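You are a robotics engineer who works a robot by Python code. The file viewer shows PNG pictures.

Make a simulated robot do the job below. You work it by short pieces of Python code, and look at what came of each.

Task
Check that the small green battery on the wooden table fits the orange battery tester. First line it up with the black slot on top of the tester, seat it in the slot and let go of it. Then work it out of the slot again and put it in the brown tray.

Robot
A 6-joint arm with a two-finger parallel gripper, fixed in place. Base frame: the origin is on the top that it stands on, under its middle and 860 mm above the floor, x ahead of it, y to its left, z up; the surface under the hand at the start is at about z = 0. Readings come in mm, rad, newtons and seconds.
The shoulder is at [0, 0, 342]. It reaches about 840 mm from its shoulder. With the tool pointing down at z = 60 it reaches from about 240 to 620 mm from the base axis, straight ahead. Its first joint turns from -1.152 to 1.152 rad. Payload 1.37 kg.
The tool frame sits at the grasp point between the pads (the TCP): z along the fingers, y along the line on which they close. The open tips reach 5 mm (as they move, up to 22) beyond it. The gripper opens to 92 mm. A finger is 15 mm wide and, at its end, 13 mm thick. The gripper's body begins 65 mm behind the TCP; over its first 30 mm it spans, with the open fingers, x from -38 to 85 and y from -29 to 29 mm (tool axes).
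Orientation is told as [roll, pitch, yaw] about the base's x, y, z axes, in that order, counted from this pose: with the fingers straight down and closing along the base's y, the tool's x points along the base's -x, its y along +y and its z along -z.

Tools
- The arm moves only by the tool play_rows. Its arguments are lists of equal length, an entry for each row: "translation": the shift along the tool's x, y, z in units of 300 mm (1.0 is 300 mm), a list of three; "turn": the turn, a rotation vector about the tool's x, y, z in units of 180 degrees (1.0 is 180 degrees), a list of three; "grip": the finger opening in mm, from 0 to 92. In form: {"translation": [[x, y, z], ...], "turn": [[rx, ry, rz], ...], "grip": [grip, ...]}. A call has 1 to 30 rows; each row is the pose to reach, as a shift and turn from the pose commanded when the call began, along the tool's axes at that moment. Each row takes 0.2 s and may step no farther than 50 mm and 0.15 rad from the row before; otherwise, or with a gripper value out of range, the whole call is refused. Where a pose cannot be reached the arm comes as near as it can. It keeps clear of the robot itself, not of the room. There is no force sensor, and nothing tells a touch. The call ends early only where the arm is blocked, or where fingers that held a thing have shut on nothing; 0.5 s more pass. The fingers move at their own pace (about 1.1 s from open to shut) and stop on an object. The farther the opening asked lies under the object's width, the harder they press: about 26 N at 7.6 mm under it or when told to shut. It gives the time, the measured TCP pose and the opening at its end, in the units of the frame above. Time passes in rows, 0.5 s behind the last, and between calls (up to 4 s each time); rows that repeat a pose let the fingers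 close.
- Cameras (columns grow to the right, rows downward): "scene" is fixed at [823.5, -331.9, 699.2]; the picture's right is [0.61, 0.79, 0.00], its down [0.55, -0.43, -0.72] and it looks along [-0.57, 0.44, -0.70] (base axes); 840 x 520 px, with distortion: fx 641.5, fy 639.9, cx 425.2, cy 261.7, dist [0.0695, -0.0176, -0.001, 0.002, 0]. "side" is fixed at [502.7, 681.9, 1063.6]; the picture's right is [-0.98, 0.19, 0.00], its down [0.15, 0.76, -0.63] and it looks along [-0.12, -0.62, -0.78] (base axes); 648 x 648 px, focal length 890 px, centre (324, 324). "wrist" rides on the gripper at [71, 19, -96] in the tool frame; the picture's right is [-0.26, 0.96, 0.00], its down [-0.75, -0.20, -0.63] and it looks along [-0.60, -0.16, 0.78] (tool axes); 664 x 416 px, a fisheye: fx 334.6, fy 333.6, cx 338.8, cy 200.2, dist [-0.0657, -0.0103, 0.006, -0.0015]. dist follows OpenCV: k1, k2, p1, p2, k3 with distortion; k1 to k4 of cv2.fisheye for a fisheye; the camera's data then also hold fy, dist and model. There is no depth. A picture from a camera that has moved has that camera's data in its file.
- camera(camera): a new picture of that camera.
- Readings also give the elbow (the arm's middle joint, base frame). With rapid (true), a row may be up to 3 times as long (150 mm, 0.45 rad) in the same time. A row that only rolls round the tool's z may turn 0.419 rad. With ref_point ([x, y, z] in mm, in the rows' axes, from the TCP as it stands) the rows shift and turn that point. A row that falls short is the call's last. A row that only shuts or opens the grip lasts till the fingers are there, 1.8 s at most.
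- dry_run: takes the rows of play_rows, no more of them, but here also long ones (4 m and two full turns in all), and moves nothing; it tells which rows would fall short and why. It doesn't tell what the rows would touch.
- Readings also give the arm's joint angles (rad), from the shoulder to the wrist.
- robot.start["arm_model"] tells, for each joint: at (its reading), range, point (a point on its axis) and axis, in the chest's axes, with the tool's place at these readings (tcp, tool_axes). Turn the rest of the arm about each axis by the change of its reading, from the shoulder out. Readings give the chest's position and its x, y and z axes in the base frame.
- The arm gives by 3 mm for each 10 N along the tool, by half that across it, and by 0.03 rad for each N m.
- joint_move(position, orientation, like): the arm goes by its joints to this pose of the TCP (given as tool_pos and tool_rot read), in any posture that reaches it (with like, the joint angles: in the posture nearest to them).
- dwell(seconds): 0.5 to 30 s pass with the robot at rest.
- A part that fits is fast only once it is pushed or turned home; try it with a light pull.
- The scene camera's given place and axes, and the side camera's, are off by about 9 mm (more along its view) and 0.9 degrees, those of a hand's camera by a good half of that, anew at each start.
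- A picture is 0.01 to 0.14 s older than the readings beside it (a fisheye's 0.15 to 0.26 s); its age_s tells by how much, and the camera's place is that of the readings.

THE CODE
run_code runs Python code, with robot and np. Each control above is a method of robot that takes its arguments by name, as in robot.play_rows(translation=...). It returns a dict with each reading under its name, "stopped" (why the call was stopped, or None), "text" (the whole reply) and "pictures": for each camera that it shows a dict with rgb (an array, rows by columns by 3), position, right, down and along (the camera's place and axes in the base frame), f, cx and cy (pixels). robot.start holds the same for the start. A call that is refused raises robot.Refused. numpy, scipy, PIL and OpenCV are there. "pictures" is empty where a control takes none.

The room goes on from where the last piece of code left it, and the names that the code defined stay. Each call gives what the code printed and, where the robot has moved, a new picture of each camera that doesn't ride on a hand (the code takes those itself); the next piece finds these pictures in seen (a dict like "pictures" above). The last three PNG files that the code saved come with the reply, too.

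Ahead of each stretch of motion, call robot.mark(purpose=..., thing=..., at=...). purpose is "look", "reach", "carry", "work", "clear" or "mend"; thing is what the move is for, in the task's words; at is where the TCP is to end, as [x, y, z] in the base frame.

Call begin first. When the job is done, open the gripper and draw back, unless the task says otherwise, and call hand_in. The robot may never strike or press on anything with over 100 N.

Request:
begin()

```text
The code runs in /workdir/runs/start0.
time_s: 0.0
tool_pos: [341.4, -69.3, 305.9]
tool_rot: [-0.001, 0.0, -0.002]
gripper_width: 91.9
joint angles: [0.199, 0.278, 0.0, 2.08, 0.0, 0.784, -0.199]
elbow: [122.8, -25.1, 676.3]
chest position: [0.1, -0.2, 342.6]
chest axes: [[1.0, -0.0002, 0.0], [0.0002, 1.0, 0.0], [0.0, 0.0, 1.0]]
at 0 s; pictures: scene, side
```

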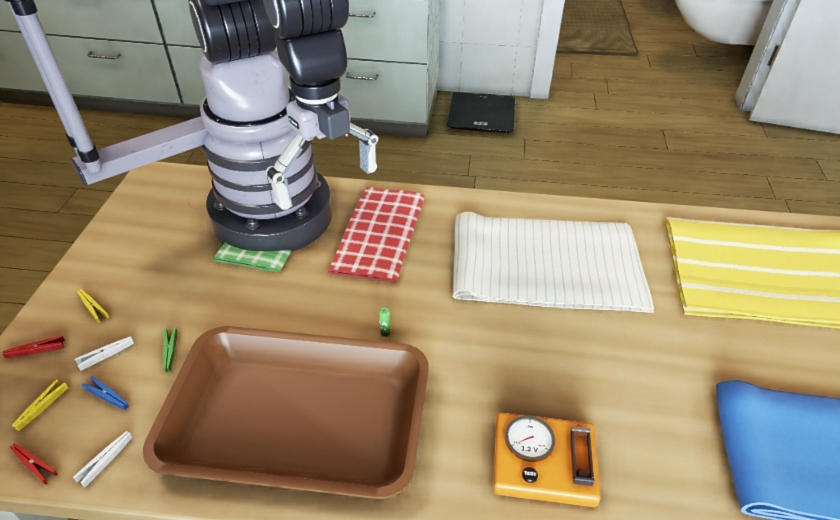

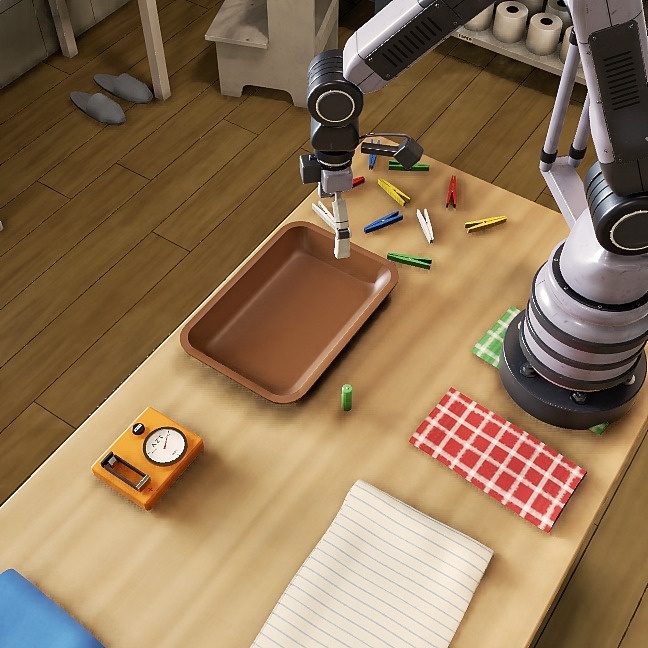

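```python
from PIL import Image
import cv2
print(robot.start.keys())
print(robot.start['text'])
print(robot.start['arm_model'])
P=robot.start['pictures']
for k,v in P.items(): print(k,{a:(b if a!='rgb' else b.shape) for a,b in v.items()})
def crop(pic,box,s,name):
    im=Image.fromarray(pic['rgb'] if isinstance(pic,dict) else pic).crop(box)
    im=im.resize((int(im.width*s),int(im.height*s)),Image.BICUBIC); im.save(name)
crop(P['scene'],(480,390,620,520),7,'a.png')
crop(P['side'],(80,395,220,525),7,'b.png')
w=robot.camera(camera='wrist')
print(w['text']); W0=w['pictures']['wrist']
print({a:(b if a!='rgb' else b.shape) for a,b in W0.items()})
crop(W0,(0,0,664,416),1.6,'c.png')
```

```text
dict_keys(['stopped', 'text', 'time_s', 'tool_pos', 'tool_rot', 'gripper_width', 'joint angles', 'elbow', 'chest position', 'chest axes', 'pictures', 'arm_model'])
time_s: 0.0
tool_pos: [341.4, -69.3, 305.9]
tool_rot: [-0.001, 0.0, -0.002]
gripper_width: 91.9
joint angles: [0.199, 0.278, 0.0, 2.08, 0.0, 0.784, -0.199]
elbow: [122.8, -25.1, 676.3]
chest position: [0.1, -0.2, 342.6]
chest axes: [[1.0, -0.0002, 0.0], [0.0002, 1.0, 0.0], [0.0, 0.0, 1.0]]
{'at': [0.19879, 0.27803, 0.0, 2.07973, -0.00052, 0.78383, -0.19809], 'range': [[-1.11701, 1.11701], [-1.46608, 2.05949], [0.0, 0.0], [0.03491, 2.56563], [-2.86234, 2.86234], [-2.00713, 2.00713], [-3.00197, 3.00197]], 'point': [[0.0, 0.0, -122.0], [0.0, 0.0, 0.0], [28.9, -5.8, 103.4], [125.1, -25.2, 336.3], [208.7, -42.0, 294.0], [341.2, -68.7, 158.4], [341.2, -68.8, 90.4]], 'axis': [[0.0, 0.0, -1.0], [0.1975, 0.9803, 0.0], [0.0, 0.0, 0.0], [0.1975, 0.9803, 0.0], [0.6921, -0.1395, -0.7082], [0.1971, 0.9804, -0.0004], [0.0, -0.0004, -1.0]], 'slides': [False, False, False, False, False, False, False], 'tcp': [341.2, -68.8, -35.6], 'tool_axes':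 [[-1.0, 0.0003, 0.0], [0.0003, 1.0, -0.0004], [0.0, -0.0004, -1.0]]}
scene {'position': array([ 823.5, -331.9,  699.2]), 'right': array([0.6105, 0.792 , 0.    ]), 'down': array([ 0.5528, -0.4261, -0.7161]), 'along': array([-0.5672,  0.4372, -0.698 ]), 'f': 641.5, 'cx': 425.2, 'cy': 261.7, 'fy': 639.9, 'dist': array([ 0.0695, -0.0176, -0.001 ,  0.002 ,  0.    ]), 'model': 'radial', 'age_s': 0.1, 'rgb': (520, 840, 3)}
wrist {'position': array([269.7, -51.4, 401.5]), 'right': array([2.640e-01, 9.645e-01, 2.000e-04]), 'down': array([ 0.753 , -0.2063,  0.6248]), 'along': array([ 0.6027, -0.1648, -0.7807]), 'f': 334.6, 'cx': 338.8, 'cy': 200.2, 'fy': 333.6, 'dist': array([-0.0657, -0.0103,  0.006 , -0.0015]), 'model': 'fisheye', 'age_s': 0.225, 'rgb': (416, 664, 3)}
side {'position': array([ 502.7,  681.9, 1063.6]), 'right': array([-0.981,  0.194,  0.   ]), 'down': array([ 0.1509,  0.7631, -0.6285]), 'along': array([-0.1219, -0.6165, -0.7778]), 'f': 890.2, 'cx': 324.0, 'cy': 324.0, 'age_s': 0.052, 'rgb': (648, 648, 3)}
taken
{'position': array([269.7, -51.4, 401.5]), 'right': array([2.640e-01, 9.645e-01, 2.000e-04]), 'down': array([ 0.753 , -0.2063,  0.6248]), 'along': array([ 0.6027, -0.1648, -0.7807]), 'f': 334.6, 'cx': 338.8, 'cy': 200.2, 'fy': 333.6, 'dist': array([-0.0657, -0.0103,  0.006 , -0.0015]), 'model': 'fisheye', 'age_s': 0.225, 'rgb': (416, 664, 3)}
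at 0 s; pictures: a.png, b.png, c.png
```

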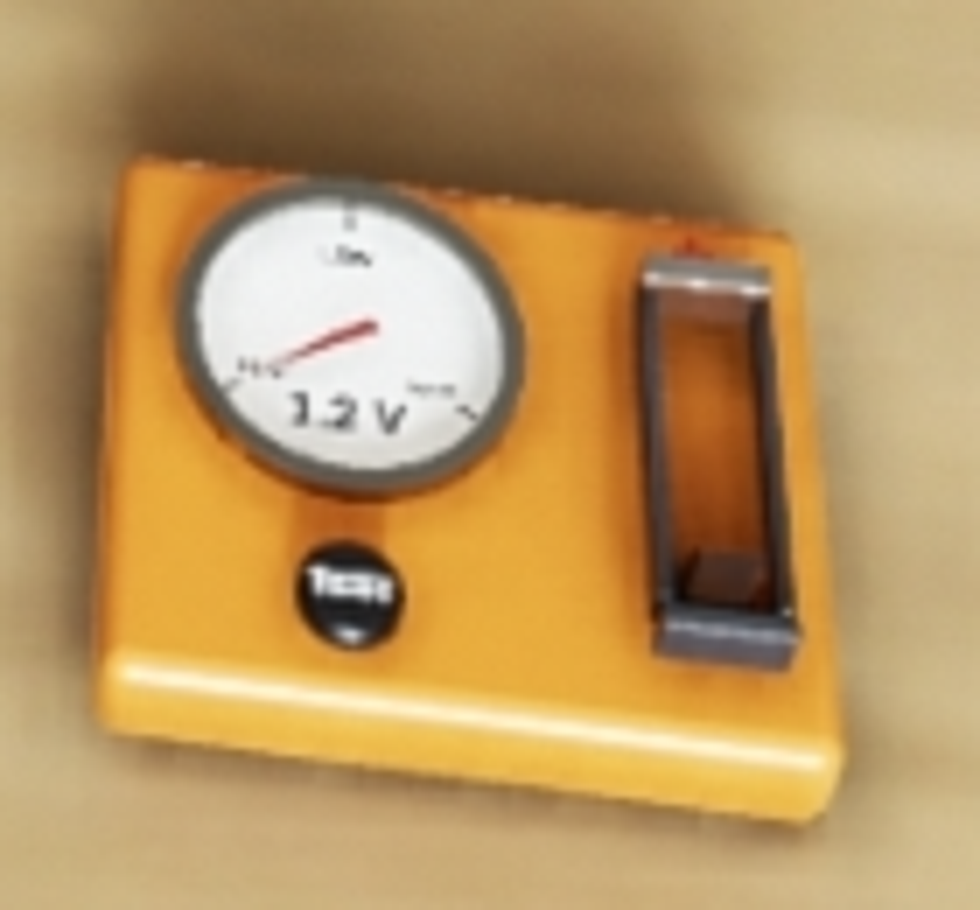

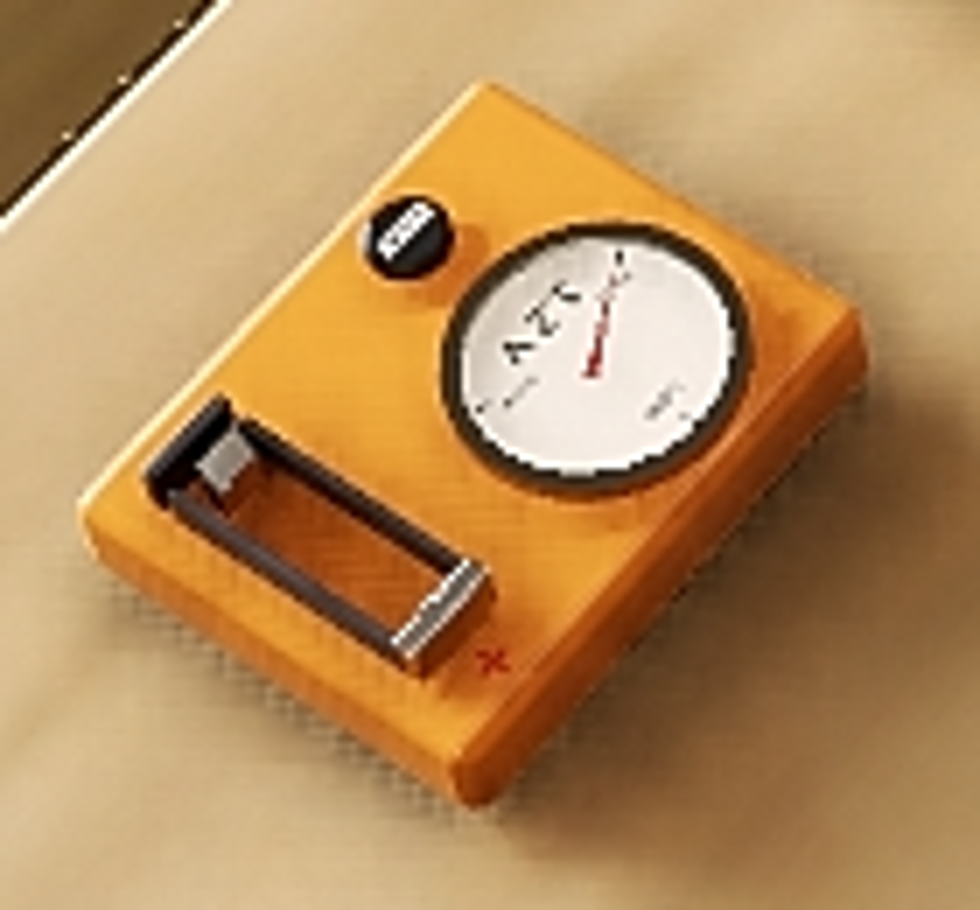

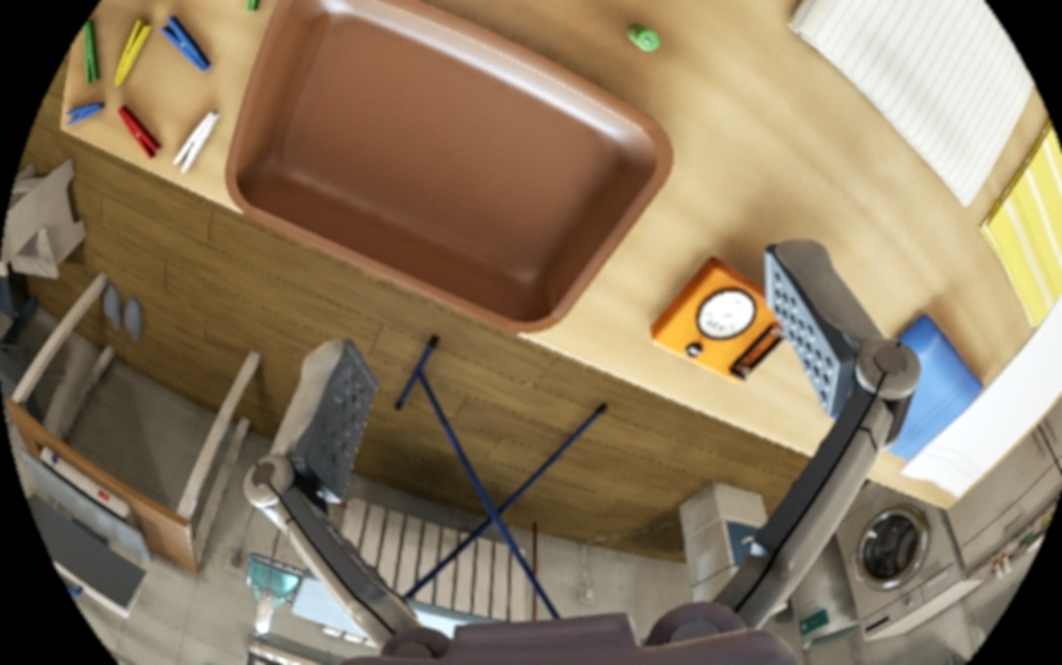

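```python
from scipy.spatial.transform import Rotation as Rot
from scipy.optimize import least_squares
def Kof(c): return np.array([[c['f'],0,c['cx']],[0,c.get('fy',c['f']),c['cy']],[0,0,1.]])
def Rof(c): return np.array([c['right'],c['down'],c['along']],float)
def ray(c,uv):
    p=np.array(uv,float).reshape(1,1,2)
    if c.get('model')=='fisheye': n=cv2.fisheye.undistortPoints(p,Kof(c),np.array(c['dist'],float))
    else: n=cv2.undistortPoints(p,Kof(c),np.array(c.get('dist',np.zeros(5)),float))
    d=Rof(c).T@np.array([*n.ravel(),1]); return d/np.linalg.norm(d)
def proj(c,X):
    X=np.atleast_2d(np.array(X,float)); Y=((X-c['position'])@Rof(c).T).reshape(-1,1,3)
    if c.get('model')=='fisheye': p,_=cv2.fisheye.projectPoints(Y,np.zeros(3),np.zeros(3),Kof(c),np.array(c['dist'],float))
    else: p,_=cv2.projectPoints(Y,np.zeros(3),np.zeros(3),Kof(c),np.array(c.get('dist',np.zeros(5)),float))
    return p.reshape(-1,2)
def onz(c,uv,z):
    d=ray(c,uv); return c['position']+d*(z-c['position'][2])/d[2]
def tri(obs):
    A=np.zeros((3,3));b=np.zeros(3)
    for c,uv in obs:
        d=ray(c,uv);M=np.eye(3)-np.outer(d,d);A+=M;b+=M@c['position']
    X=np.linalg.solve(A,b); return X,[np.round(proj(c,X)[0]-uv,1) for c,uv in obs]
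def multi(items,name):
    ims=[]
    for pic,box,s in items:
        im=Image.fromarray(pic['rgb'] if isinstance(pic,dict) else pic).crop(box)
        ims.append(im.resize((int(im.width*s),int(im.height*s)),Image.BICUBIC))
    o=Image.new('RGB',(sum(i.width for i in ims),max(i.height for i in ims)));x=0
    for i in ims:o.paste(i,(x,0));x+=i.width
    o.save(name)
def avg(cam,n=8):
    ps=[robot.camera(camera=cam)['pictures'][cam] for _ in range(n)]
    p=dict(ps[-1]);p['rgb']=np.mean([q['rgb'].astype(float) for q in ps],0).round().astype(np.uint8);return p
S0=avg('scene');D0=avg('side');W0=avg('wrist')
multi([(S0,(370,300,400,345),14),(D0,(332,375,362,420),14),(W0,(388,5,418,50),14)],'a.png')
multi([(S0,(560,415,605,495),12),(W0,(445,195,500,250),12)],'b.png')
multi([(D0,(95,440,165,505),14)],'c.png')
```

```text
at 0 s; pictures: a.png, b.png, c.png
```

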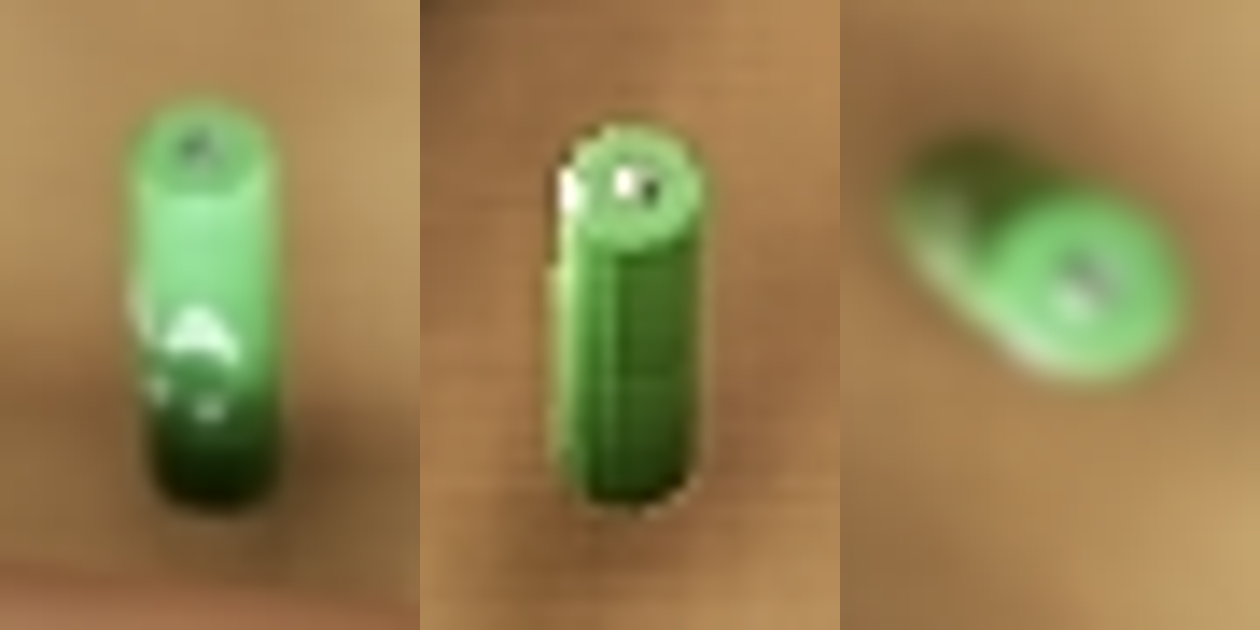

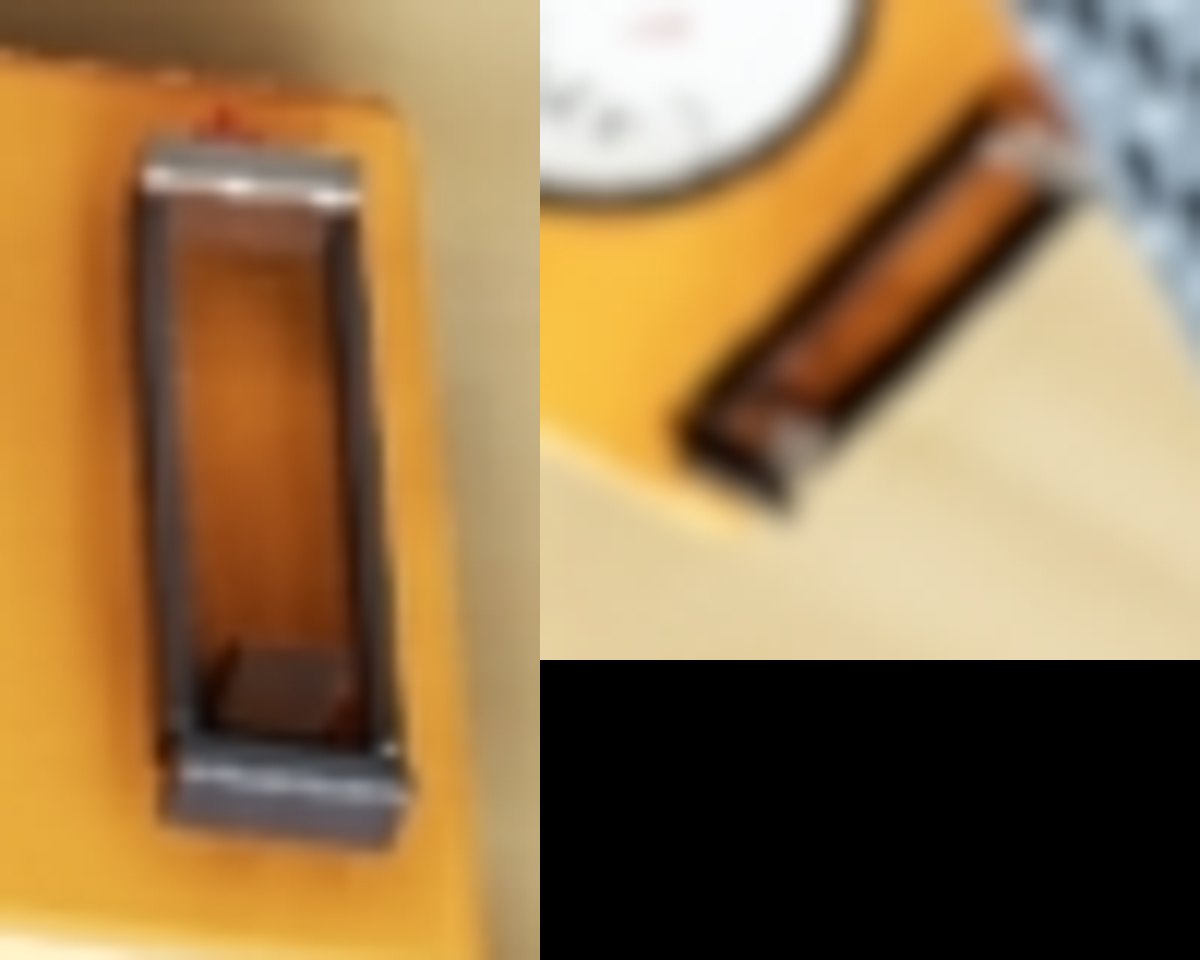

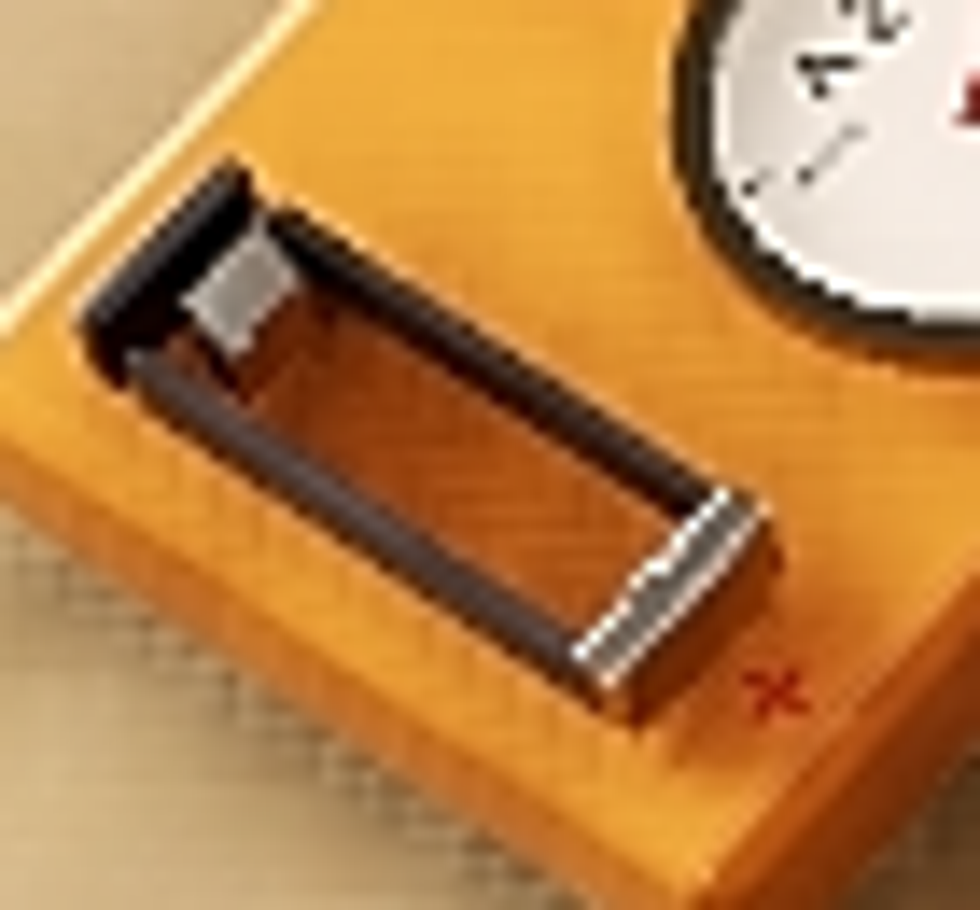

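```python
def cp(box,s,x,y): return np.array([box[0]+x/s-0.5,box[1]+y/s-0.5])
bt=[(S0,cp((370,300),14,203,148)),(D0,cp((332,375),14,632-420,187)),(W0,cp((388,5),14,1088-840,285))]
print('bat top',tri(bt)); print(tri(bt[:2]))
bb=[(S0,cp((370,300),14,213,468)),(D0,cp((332,375),14,625-420,448)),(W0,cp((388,5),14,980-840,215))]
print('bat bot',tri(bb));print(tri(bb[:2]))
sb=(560,415);db=(95,440)
pts={'plusA':((143,160),(745,497)),'plusB':((358,180),(590,672)),'minA':((178,752),(235,168)),'minB':((408,778),(82,325)),'cross':((222,130),(775,692))}
for k,(a,b) in pts.items(): print(k,tri([(S0,cp(sb,12,*a)),(D0,cp(db,14,*b))]))
print('button',tri([(S0,cp((480,390),7,350,585)),(D0,cp((80,395),7,407,230)),(W0,np.array([694/1.6-.5,349/1.6-.5]))]))
print('dial',tri([(S0,cp((480,390),7,350,333)),(D0,cp((80,395),7,597,355)),(W0,np.array([726/1.6-.5,314/1.6-.5]))]))
crop(S0,(0,130,450,520),2.6,'a.png');crop(D0,(270,100,648,480),3,'b.png');crop(W0,(0,0,664,260),2.2,'c.png')
```

```text
bat top (array([331.61522464,  -8.69004102,  41.28992418]), [array([ 8.9, -3.6]), array([1.6, 0.5]), array([-12.5,   0.2])])
(array([328.79805056, -17.75549904,  33.94692842]), [array([2.5, 1.7]), array([ 2.1, -2.1])])
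bat bot (array([331.55512213,  -9.53411639,  -7.01897758]), [array([ 8.9, -3.6]), array([1.3, 0.6]), array([-11.6,   0. ])])
(array([328.28247332, -18.8082404 , -15.0283795 ]), [array([2.4, 1.6]), array([ 2.1, -2. ])])
plusA (array([610.79585017,  59.33295832,  21.2890595 ]), [array([6.2, 3.6]), array([ 5.4, -3.1])])
plusB (array([625.64919016,  74.88196482,  21.07192071]), [array([7. , 3.9]), array([ 6. , -3.3])])
minA (array([655.96181674,  15.00158994,  23.00935566]), [array([6.8, 4. ]), array([ 5.5, -2.9])])
minB (array([670.71340842,  29.90013381,  23.3644663 ]), [array([7.2, 4.2]), array([ 5.8, -2.9])])
cross (array([610.2271739 ,  74.39930736,  10.71074698]), [array([6.5, 3.7]), array([ 5.7, -3.2])])
button (array([621.89478303, -11.22932801,  28.87186097]), [array([13.2, -4.1]), array([ 2.6, -1.5]), array([-8.2, -1.7])])
dial (array([588.38542579,  22.56795119,  26.53547223]), [array([12.8, -4.8]), array([ 2.3, -1.6]), array([-8.9, -2. ])])
at 0 s; pictures: a.png, b.png, c.png
```

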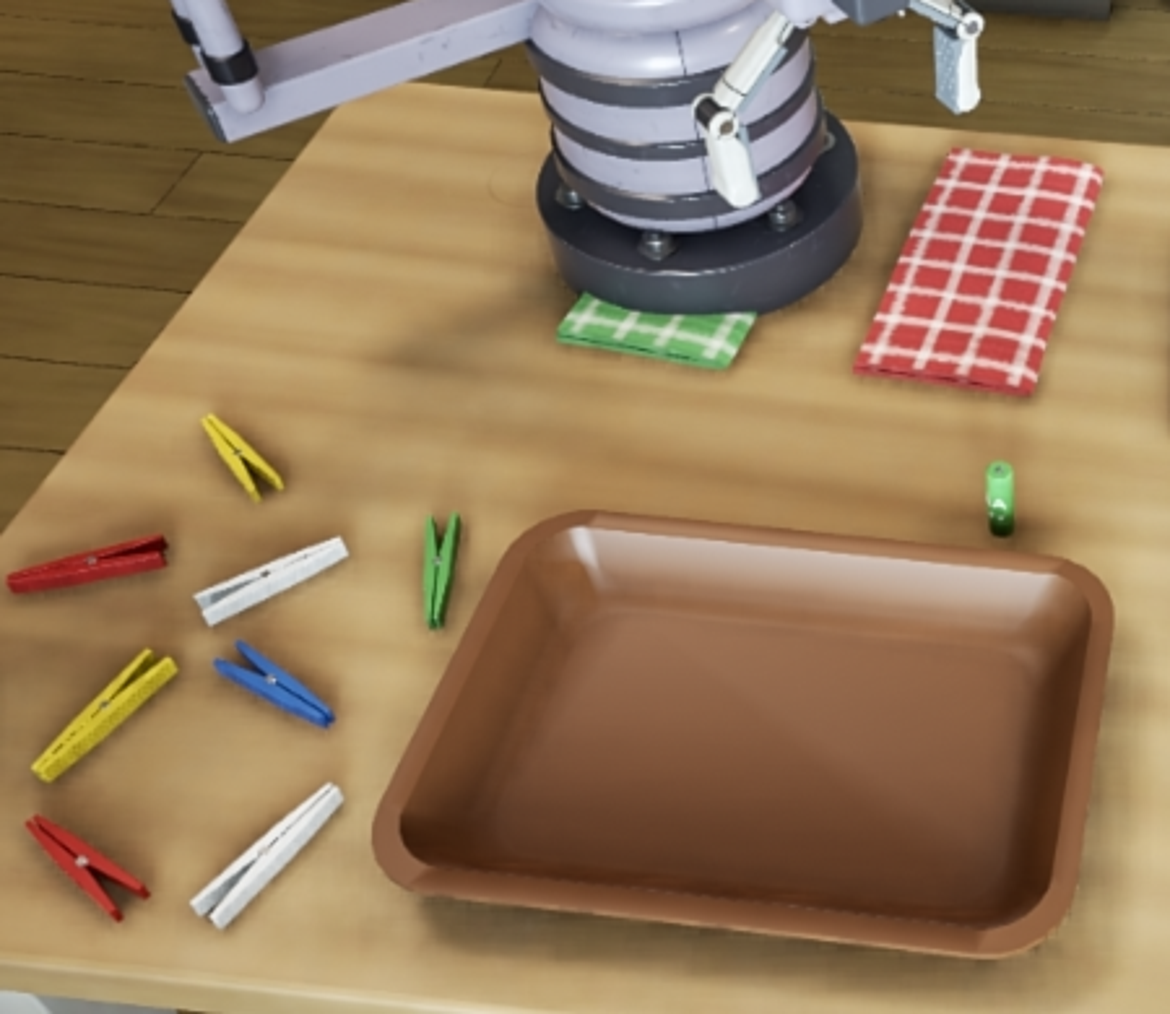

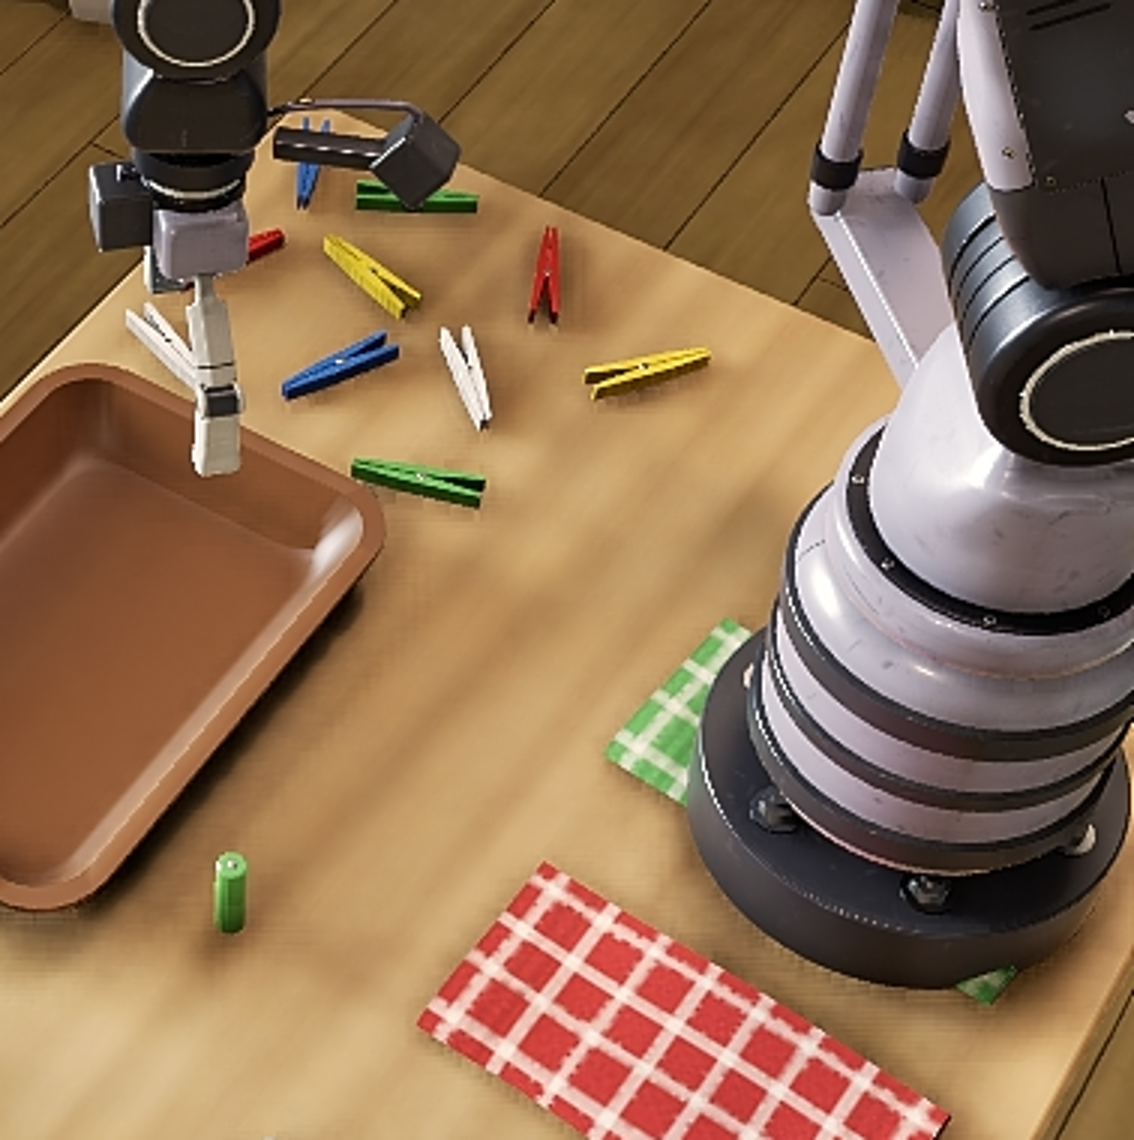

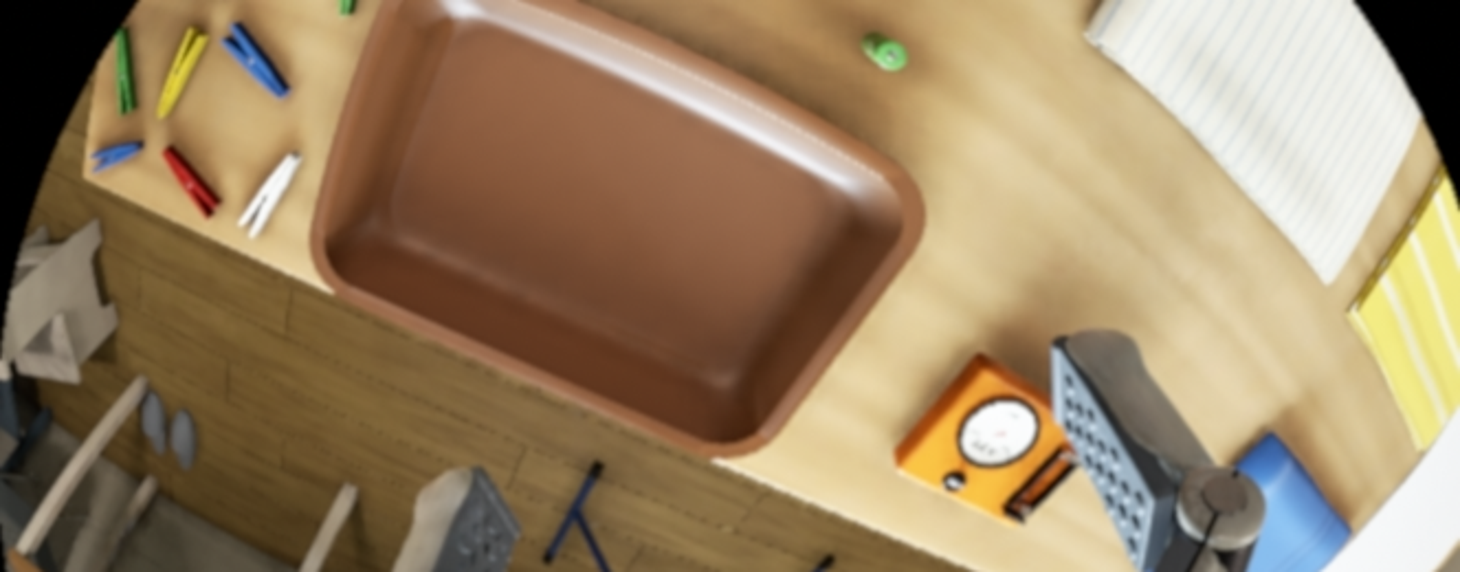

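```python
from PIL import ImageDraw
def grid(items,name,r=10,s=10,cols=6):
    n=len(items);rows=(n+cols-1)//cols;w=(2*r+1)*s
    o=Image.new('RGB',(w*cols,w*rows))
    for i,(lab,pic,uv) in enumerate(items):
        M=np.array([[1/s,0,uv[0]-(w-1)/2/s],[0,1/s,uv[1]-(w-1)/2/s]])
        a=cv2.warpAffine(pic['rgb'],M,(w,w),flags=cv2.INTER_CUBIC|cv2.WARP_INVERSE_MAP)
        im=Image.fromarray(a);d=ImageDraw.Draw(im);c=(w-1)/2
        for dx,dy in((1,0),(-1,0),(0,1),(0,-1)): d.line([c+dx*4,c+dy*4,c+dx*12,c+dy*12],fill=(255,0,255))
        d.text((3,3),lab,fill=(0,0,0));o.paste(im,((i%cols)*w,(i//cols)*w))
    o.save(name)
s_=lambda x,y:cp((0,130),2.6,x,y); d_=lambda x,y:cp((270,100),3,x,y); w_=lambda x,y:cp((0,0),2.2,x,y)
F={'py1':{'S':s_(238,453),'D':d_(643,366)},
'pr1':{'S':s_(92,561),'D':d_(547,273)},
'pw1':{'S':s_(266,573),'D':d_(468,372)},
'pg1':{'S':s_(438,562),'D':d_(422,476)},
'pb1':{'S':s_(271,680),'D':d_(340,361),'W':w_(254,57)},
'py2':{'S':s_(105,705),'D':d_(374,271),'W':w_(181,66)},
'pr2':{'S':s_(82,861),'W':w_(191,183)},
'pw2':{'S':s_(262,852),'W':w_(268,196)},
'gcl1':{'S':s_(558,335),'D':d_(727,618)},
'gcl2':{'S':s_(726,364),'D':d_(607,752)},
'rcl1':{'S':s_(856,367),'D':d_(544,862)},
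'rcl2':{'S':s_(1033,389),'D':d_(418,1022)},
'rcl3':{'S':s_(953,149),'D':d_(949,1117)},
'rcl4':{'S':s_(1103,166),'D':np.array([548.,530])},
'bolt1':{'S':s_(657,240),'D':d_(768,808)},
'bolt2':{'S':s_(785,210),'D':d_(925,888)},
'wcl1':{'S':np.array([453.,296]),'D':np.array([358.,480]),'W':w_(1090,38)},
}
C={'S':S0,'D':D0,'W':W0}
it=[(k+c,C[c],uv) for k,o in F.items() for c,uv in o.items()]
grid(it[:18],'a.png');grid(it[18:],'b.png')
for k,o in F.items(): print(k,tri([(C[c],uv) for c,uv in o.items()]))
multi([(S0,(255,85,395,225),6),(D0,(295,140,375,270),6)],'c.png')
```

```text
py1 (array([  26.40526271, -329.55296686,   -2.63682612]), [array([-0.3, -0.2]), array([-0.2,  0.2])])
pr1 (array([  58.93008706, -412.3214067 ,   -1.31787552]), [array([-0.6, -0.4]), array([-0.3,  0.5])])
pw1 (array([ 124.08449233, -344.30917133,   -1.28187163]), [array([0.6, 0.4]), array([ 0.3, -0.5])])
pg1 (array([ 169.78914391, -272.27258556,   -2.47392954]), [array([0.4, 0.2]), array([ 0.2, -0.3])])
pb1 (array([ 191.8502923 , -363.19489058,   -2.20219587]), [array([1.2, 0.2]), array([1.4, 1.3]), array([-2. ,  2.1])])
py2 (array([ 155.80547557, -430.70853505,   -2.00143088]), [array([-0.2, -0.4]), array([1. , 1.7]), array([-1.2,  1.9])])
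pr2 (array([ 242.08394882, -458.67910404,    2.1828306 ]), [array([1.3, 0.5]), array([-0.7,  0. ])])
pw2 (array([ 286.8907434 , -394.73909582,    0.40843707]), [array([2.8, 0.8]), array([-1.8, -0.1])])
gcl1 (array([  36.90653012, -148.01907151,   -9.88001011]), [array([-0.1, -0.1]), array([-0.1,  0.2])])
gcl2 (array([122.31366702, -78.41647861, -11.68583997]), [array([1. , 0.7]), array([ 0.8, -1. ])])
rcl1 (array([173.00067288, -18.53230862, -10.58572505]), [array([1. , 0.7]), array([ 0.9, -1. ])])
rcl2 (array([254.27731364,  55.83248985, -11.74926099]), [array([2.2, 1.5]), array([ 2., -2.])])
rcl3 (array([ 27.77217881, 150.06465435, -15.55737543]), [array([1.6, 1.2]), array([ 1.7, -2. ])])
rcl4 (array([107.69572934, 221.56778587, -15.86361151]), [array([2.2, 1.6]), array([ 2.6, -2.7])])
bolt1 (array([ 30.21039077, -52.12617769, -11.12133481]), [array([14.8, 10.3]), array([ 10.9, -15.7])])
bolt2 (array([ -5.49988755,  27.91866669, -24.77094414]), [array([-1.7, -1.3]), array([-1.6,  2. ])])
wcl1 (array([340.44930073, 112.89728787,   2.95692795]), [array([10.8, -6.1]), array([ 2.3, -1.2]), array([-13.3,  -1.3])])
at 0 s; pictures: a.png, b.png, c.png
```

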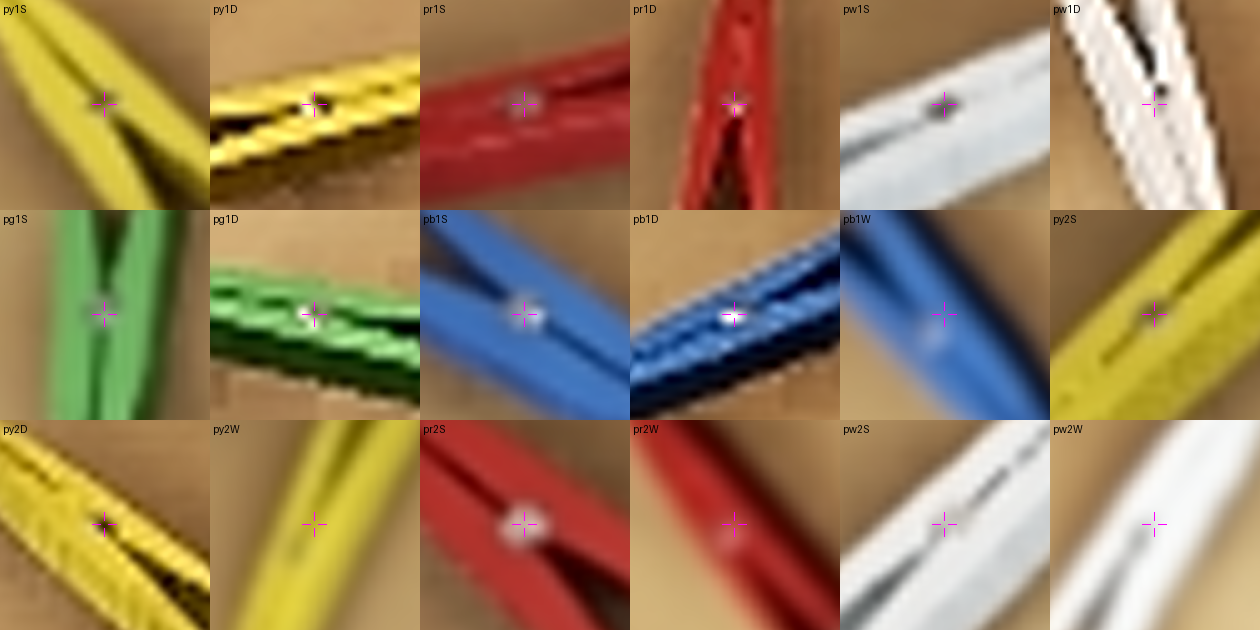

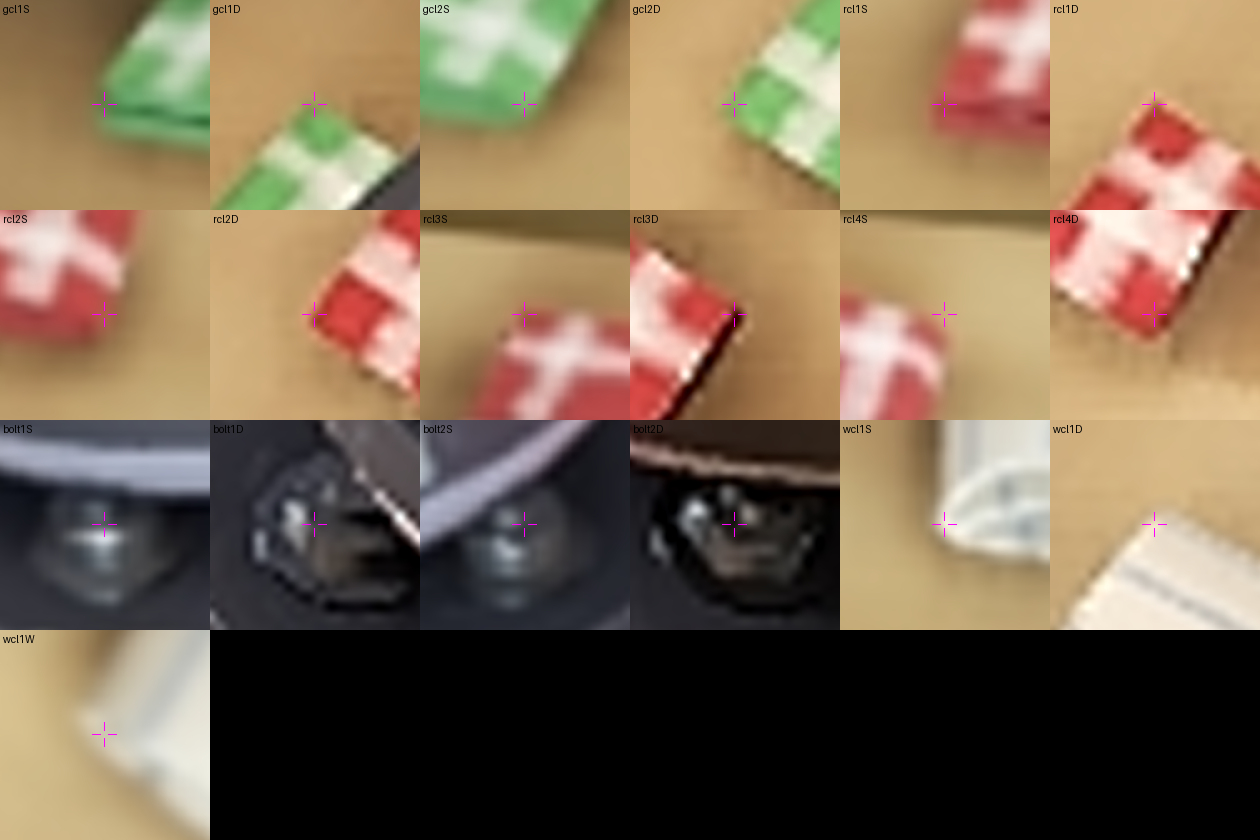

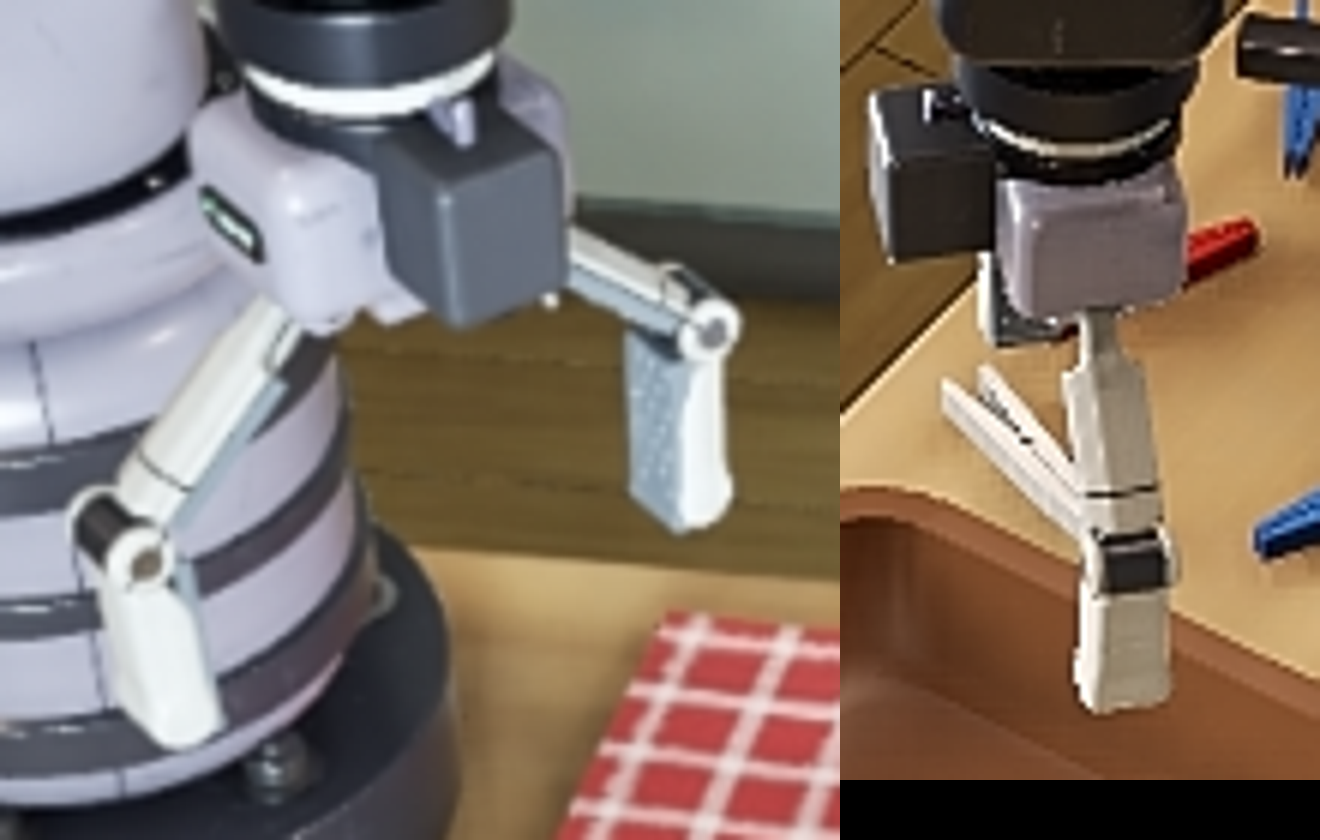

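```python
multi([(W0,(145,200,255,330),6),(W0,(470,140,580,270),6)],'a.png')
multi([(S0,(195,160,345,265),8)],'b.png')
multi([(D0,(488,295,648,440),7)],'c.png')
R0=np.diag([-1.,1,-1])
def Rtool(rpy): return Rot.from_euler('xyz',rpy).as_matrix()@R0
st=robot.start
T0=(np.array(st['tool_pos']),Rtool(st['tool_rot']))
for sx in(-7.5,7.5):
  for sy in(-46,46):
    X=T0[0]+T0[1]@[sx,sy,5]
    print(sx,sy,[(proj(c,X)[0].round(1)) for c in (S0,D0,W0)])
print(T0[1].T@(W0['position']-T0[0]),Rof(W0)@T0[1])
print(w.keys())
```

```text
-7.5 -46 [array([306.8, 192.2]), array([321. , 201.2]), array([242.5, 223.6])]
-7.5 46 [array([382.6, 159.6]), array([335.9, 254.3]), array([463. , 177.1])]
7.5 -46 [array([299.2, 184.9]), array([332.9, 199.6]), array([226.9, 196.8])]
7.5 46 [array([374.6, 153.2]), array([348.4, 252.5]), array([461. , 144.2])]
[ 71.73565658  17.66095543 -95.61770876] [[-0.26207047  0.96502539 -0.00116503]
 [-0.75341109 -0.20541829 -0.62459489]
 [-0.60302839 -0.16281349  0.7808632 ]]
dict_keys(['stopped', 'text', 'taken', 'pictures'])
at 0 s; pictures: a.png, b.png, c.png
```

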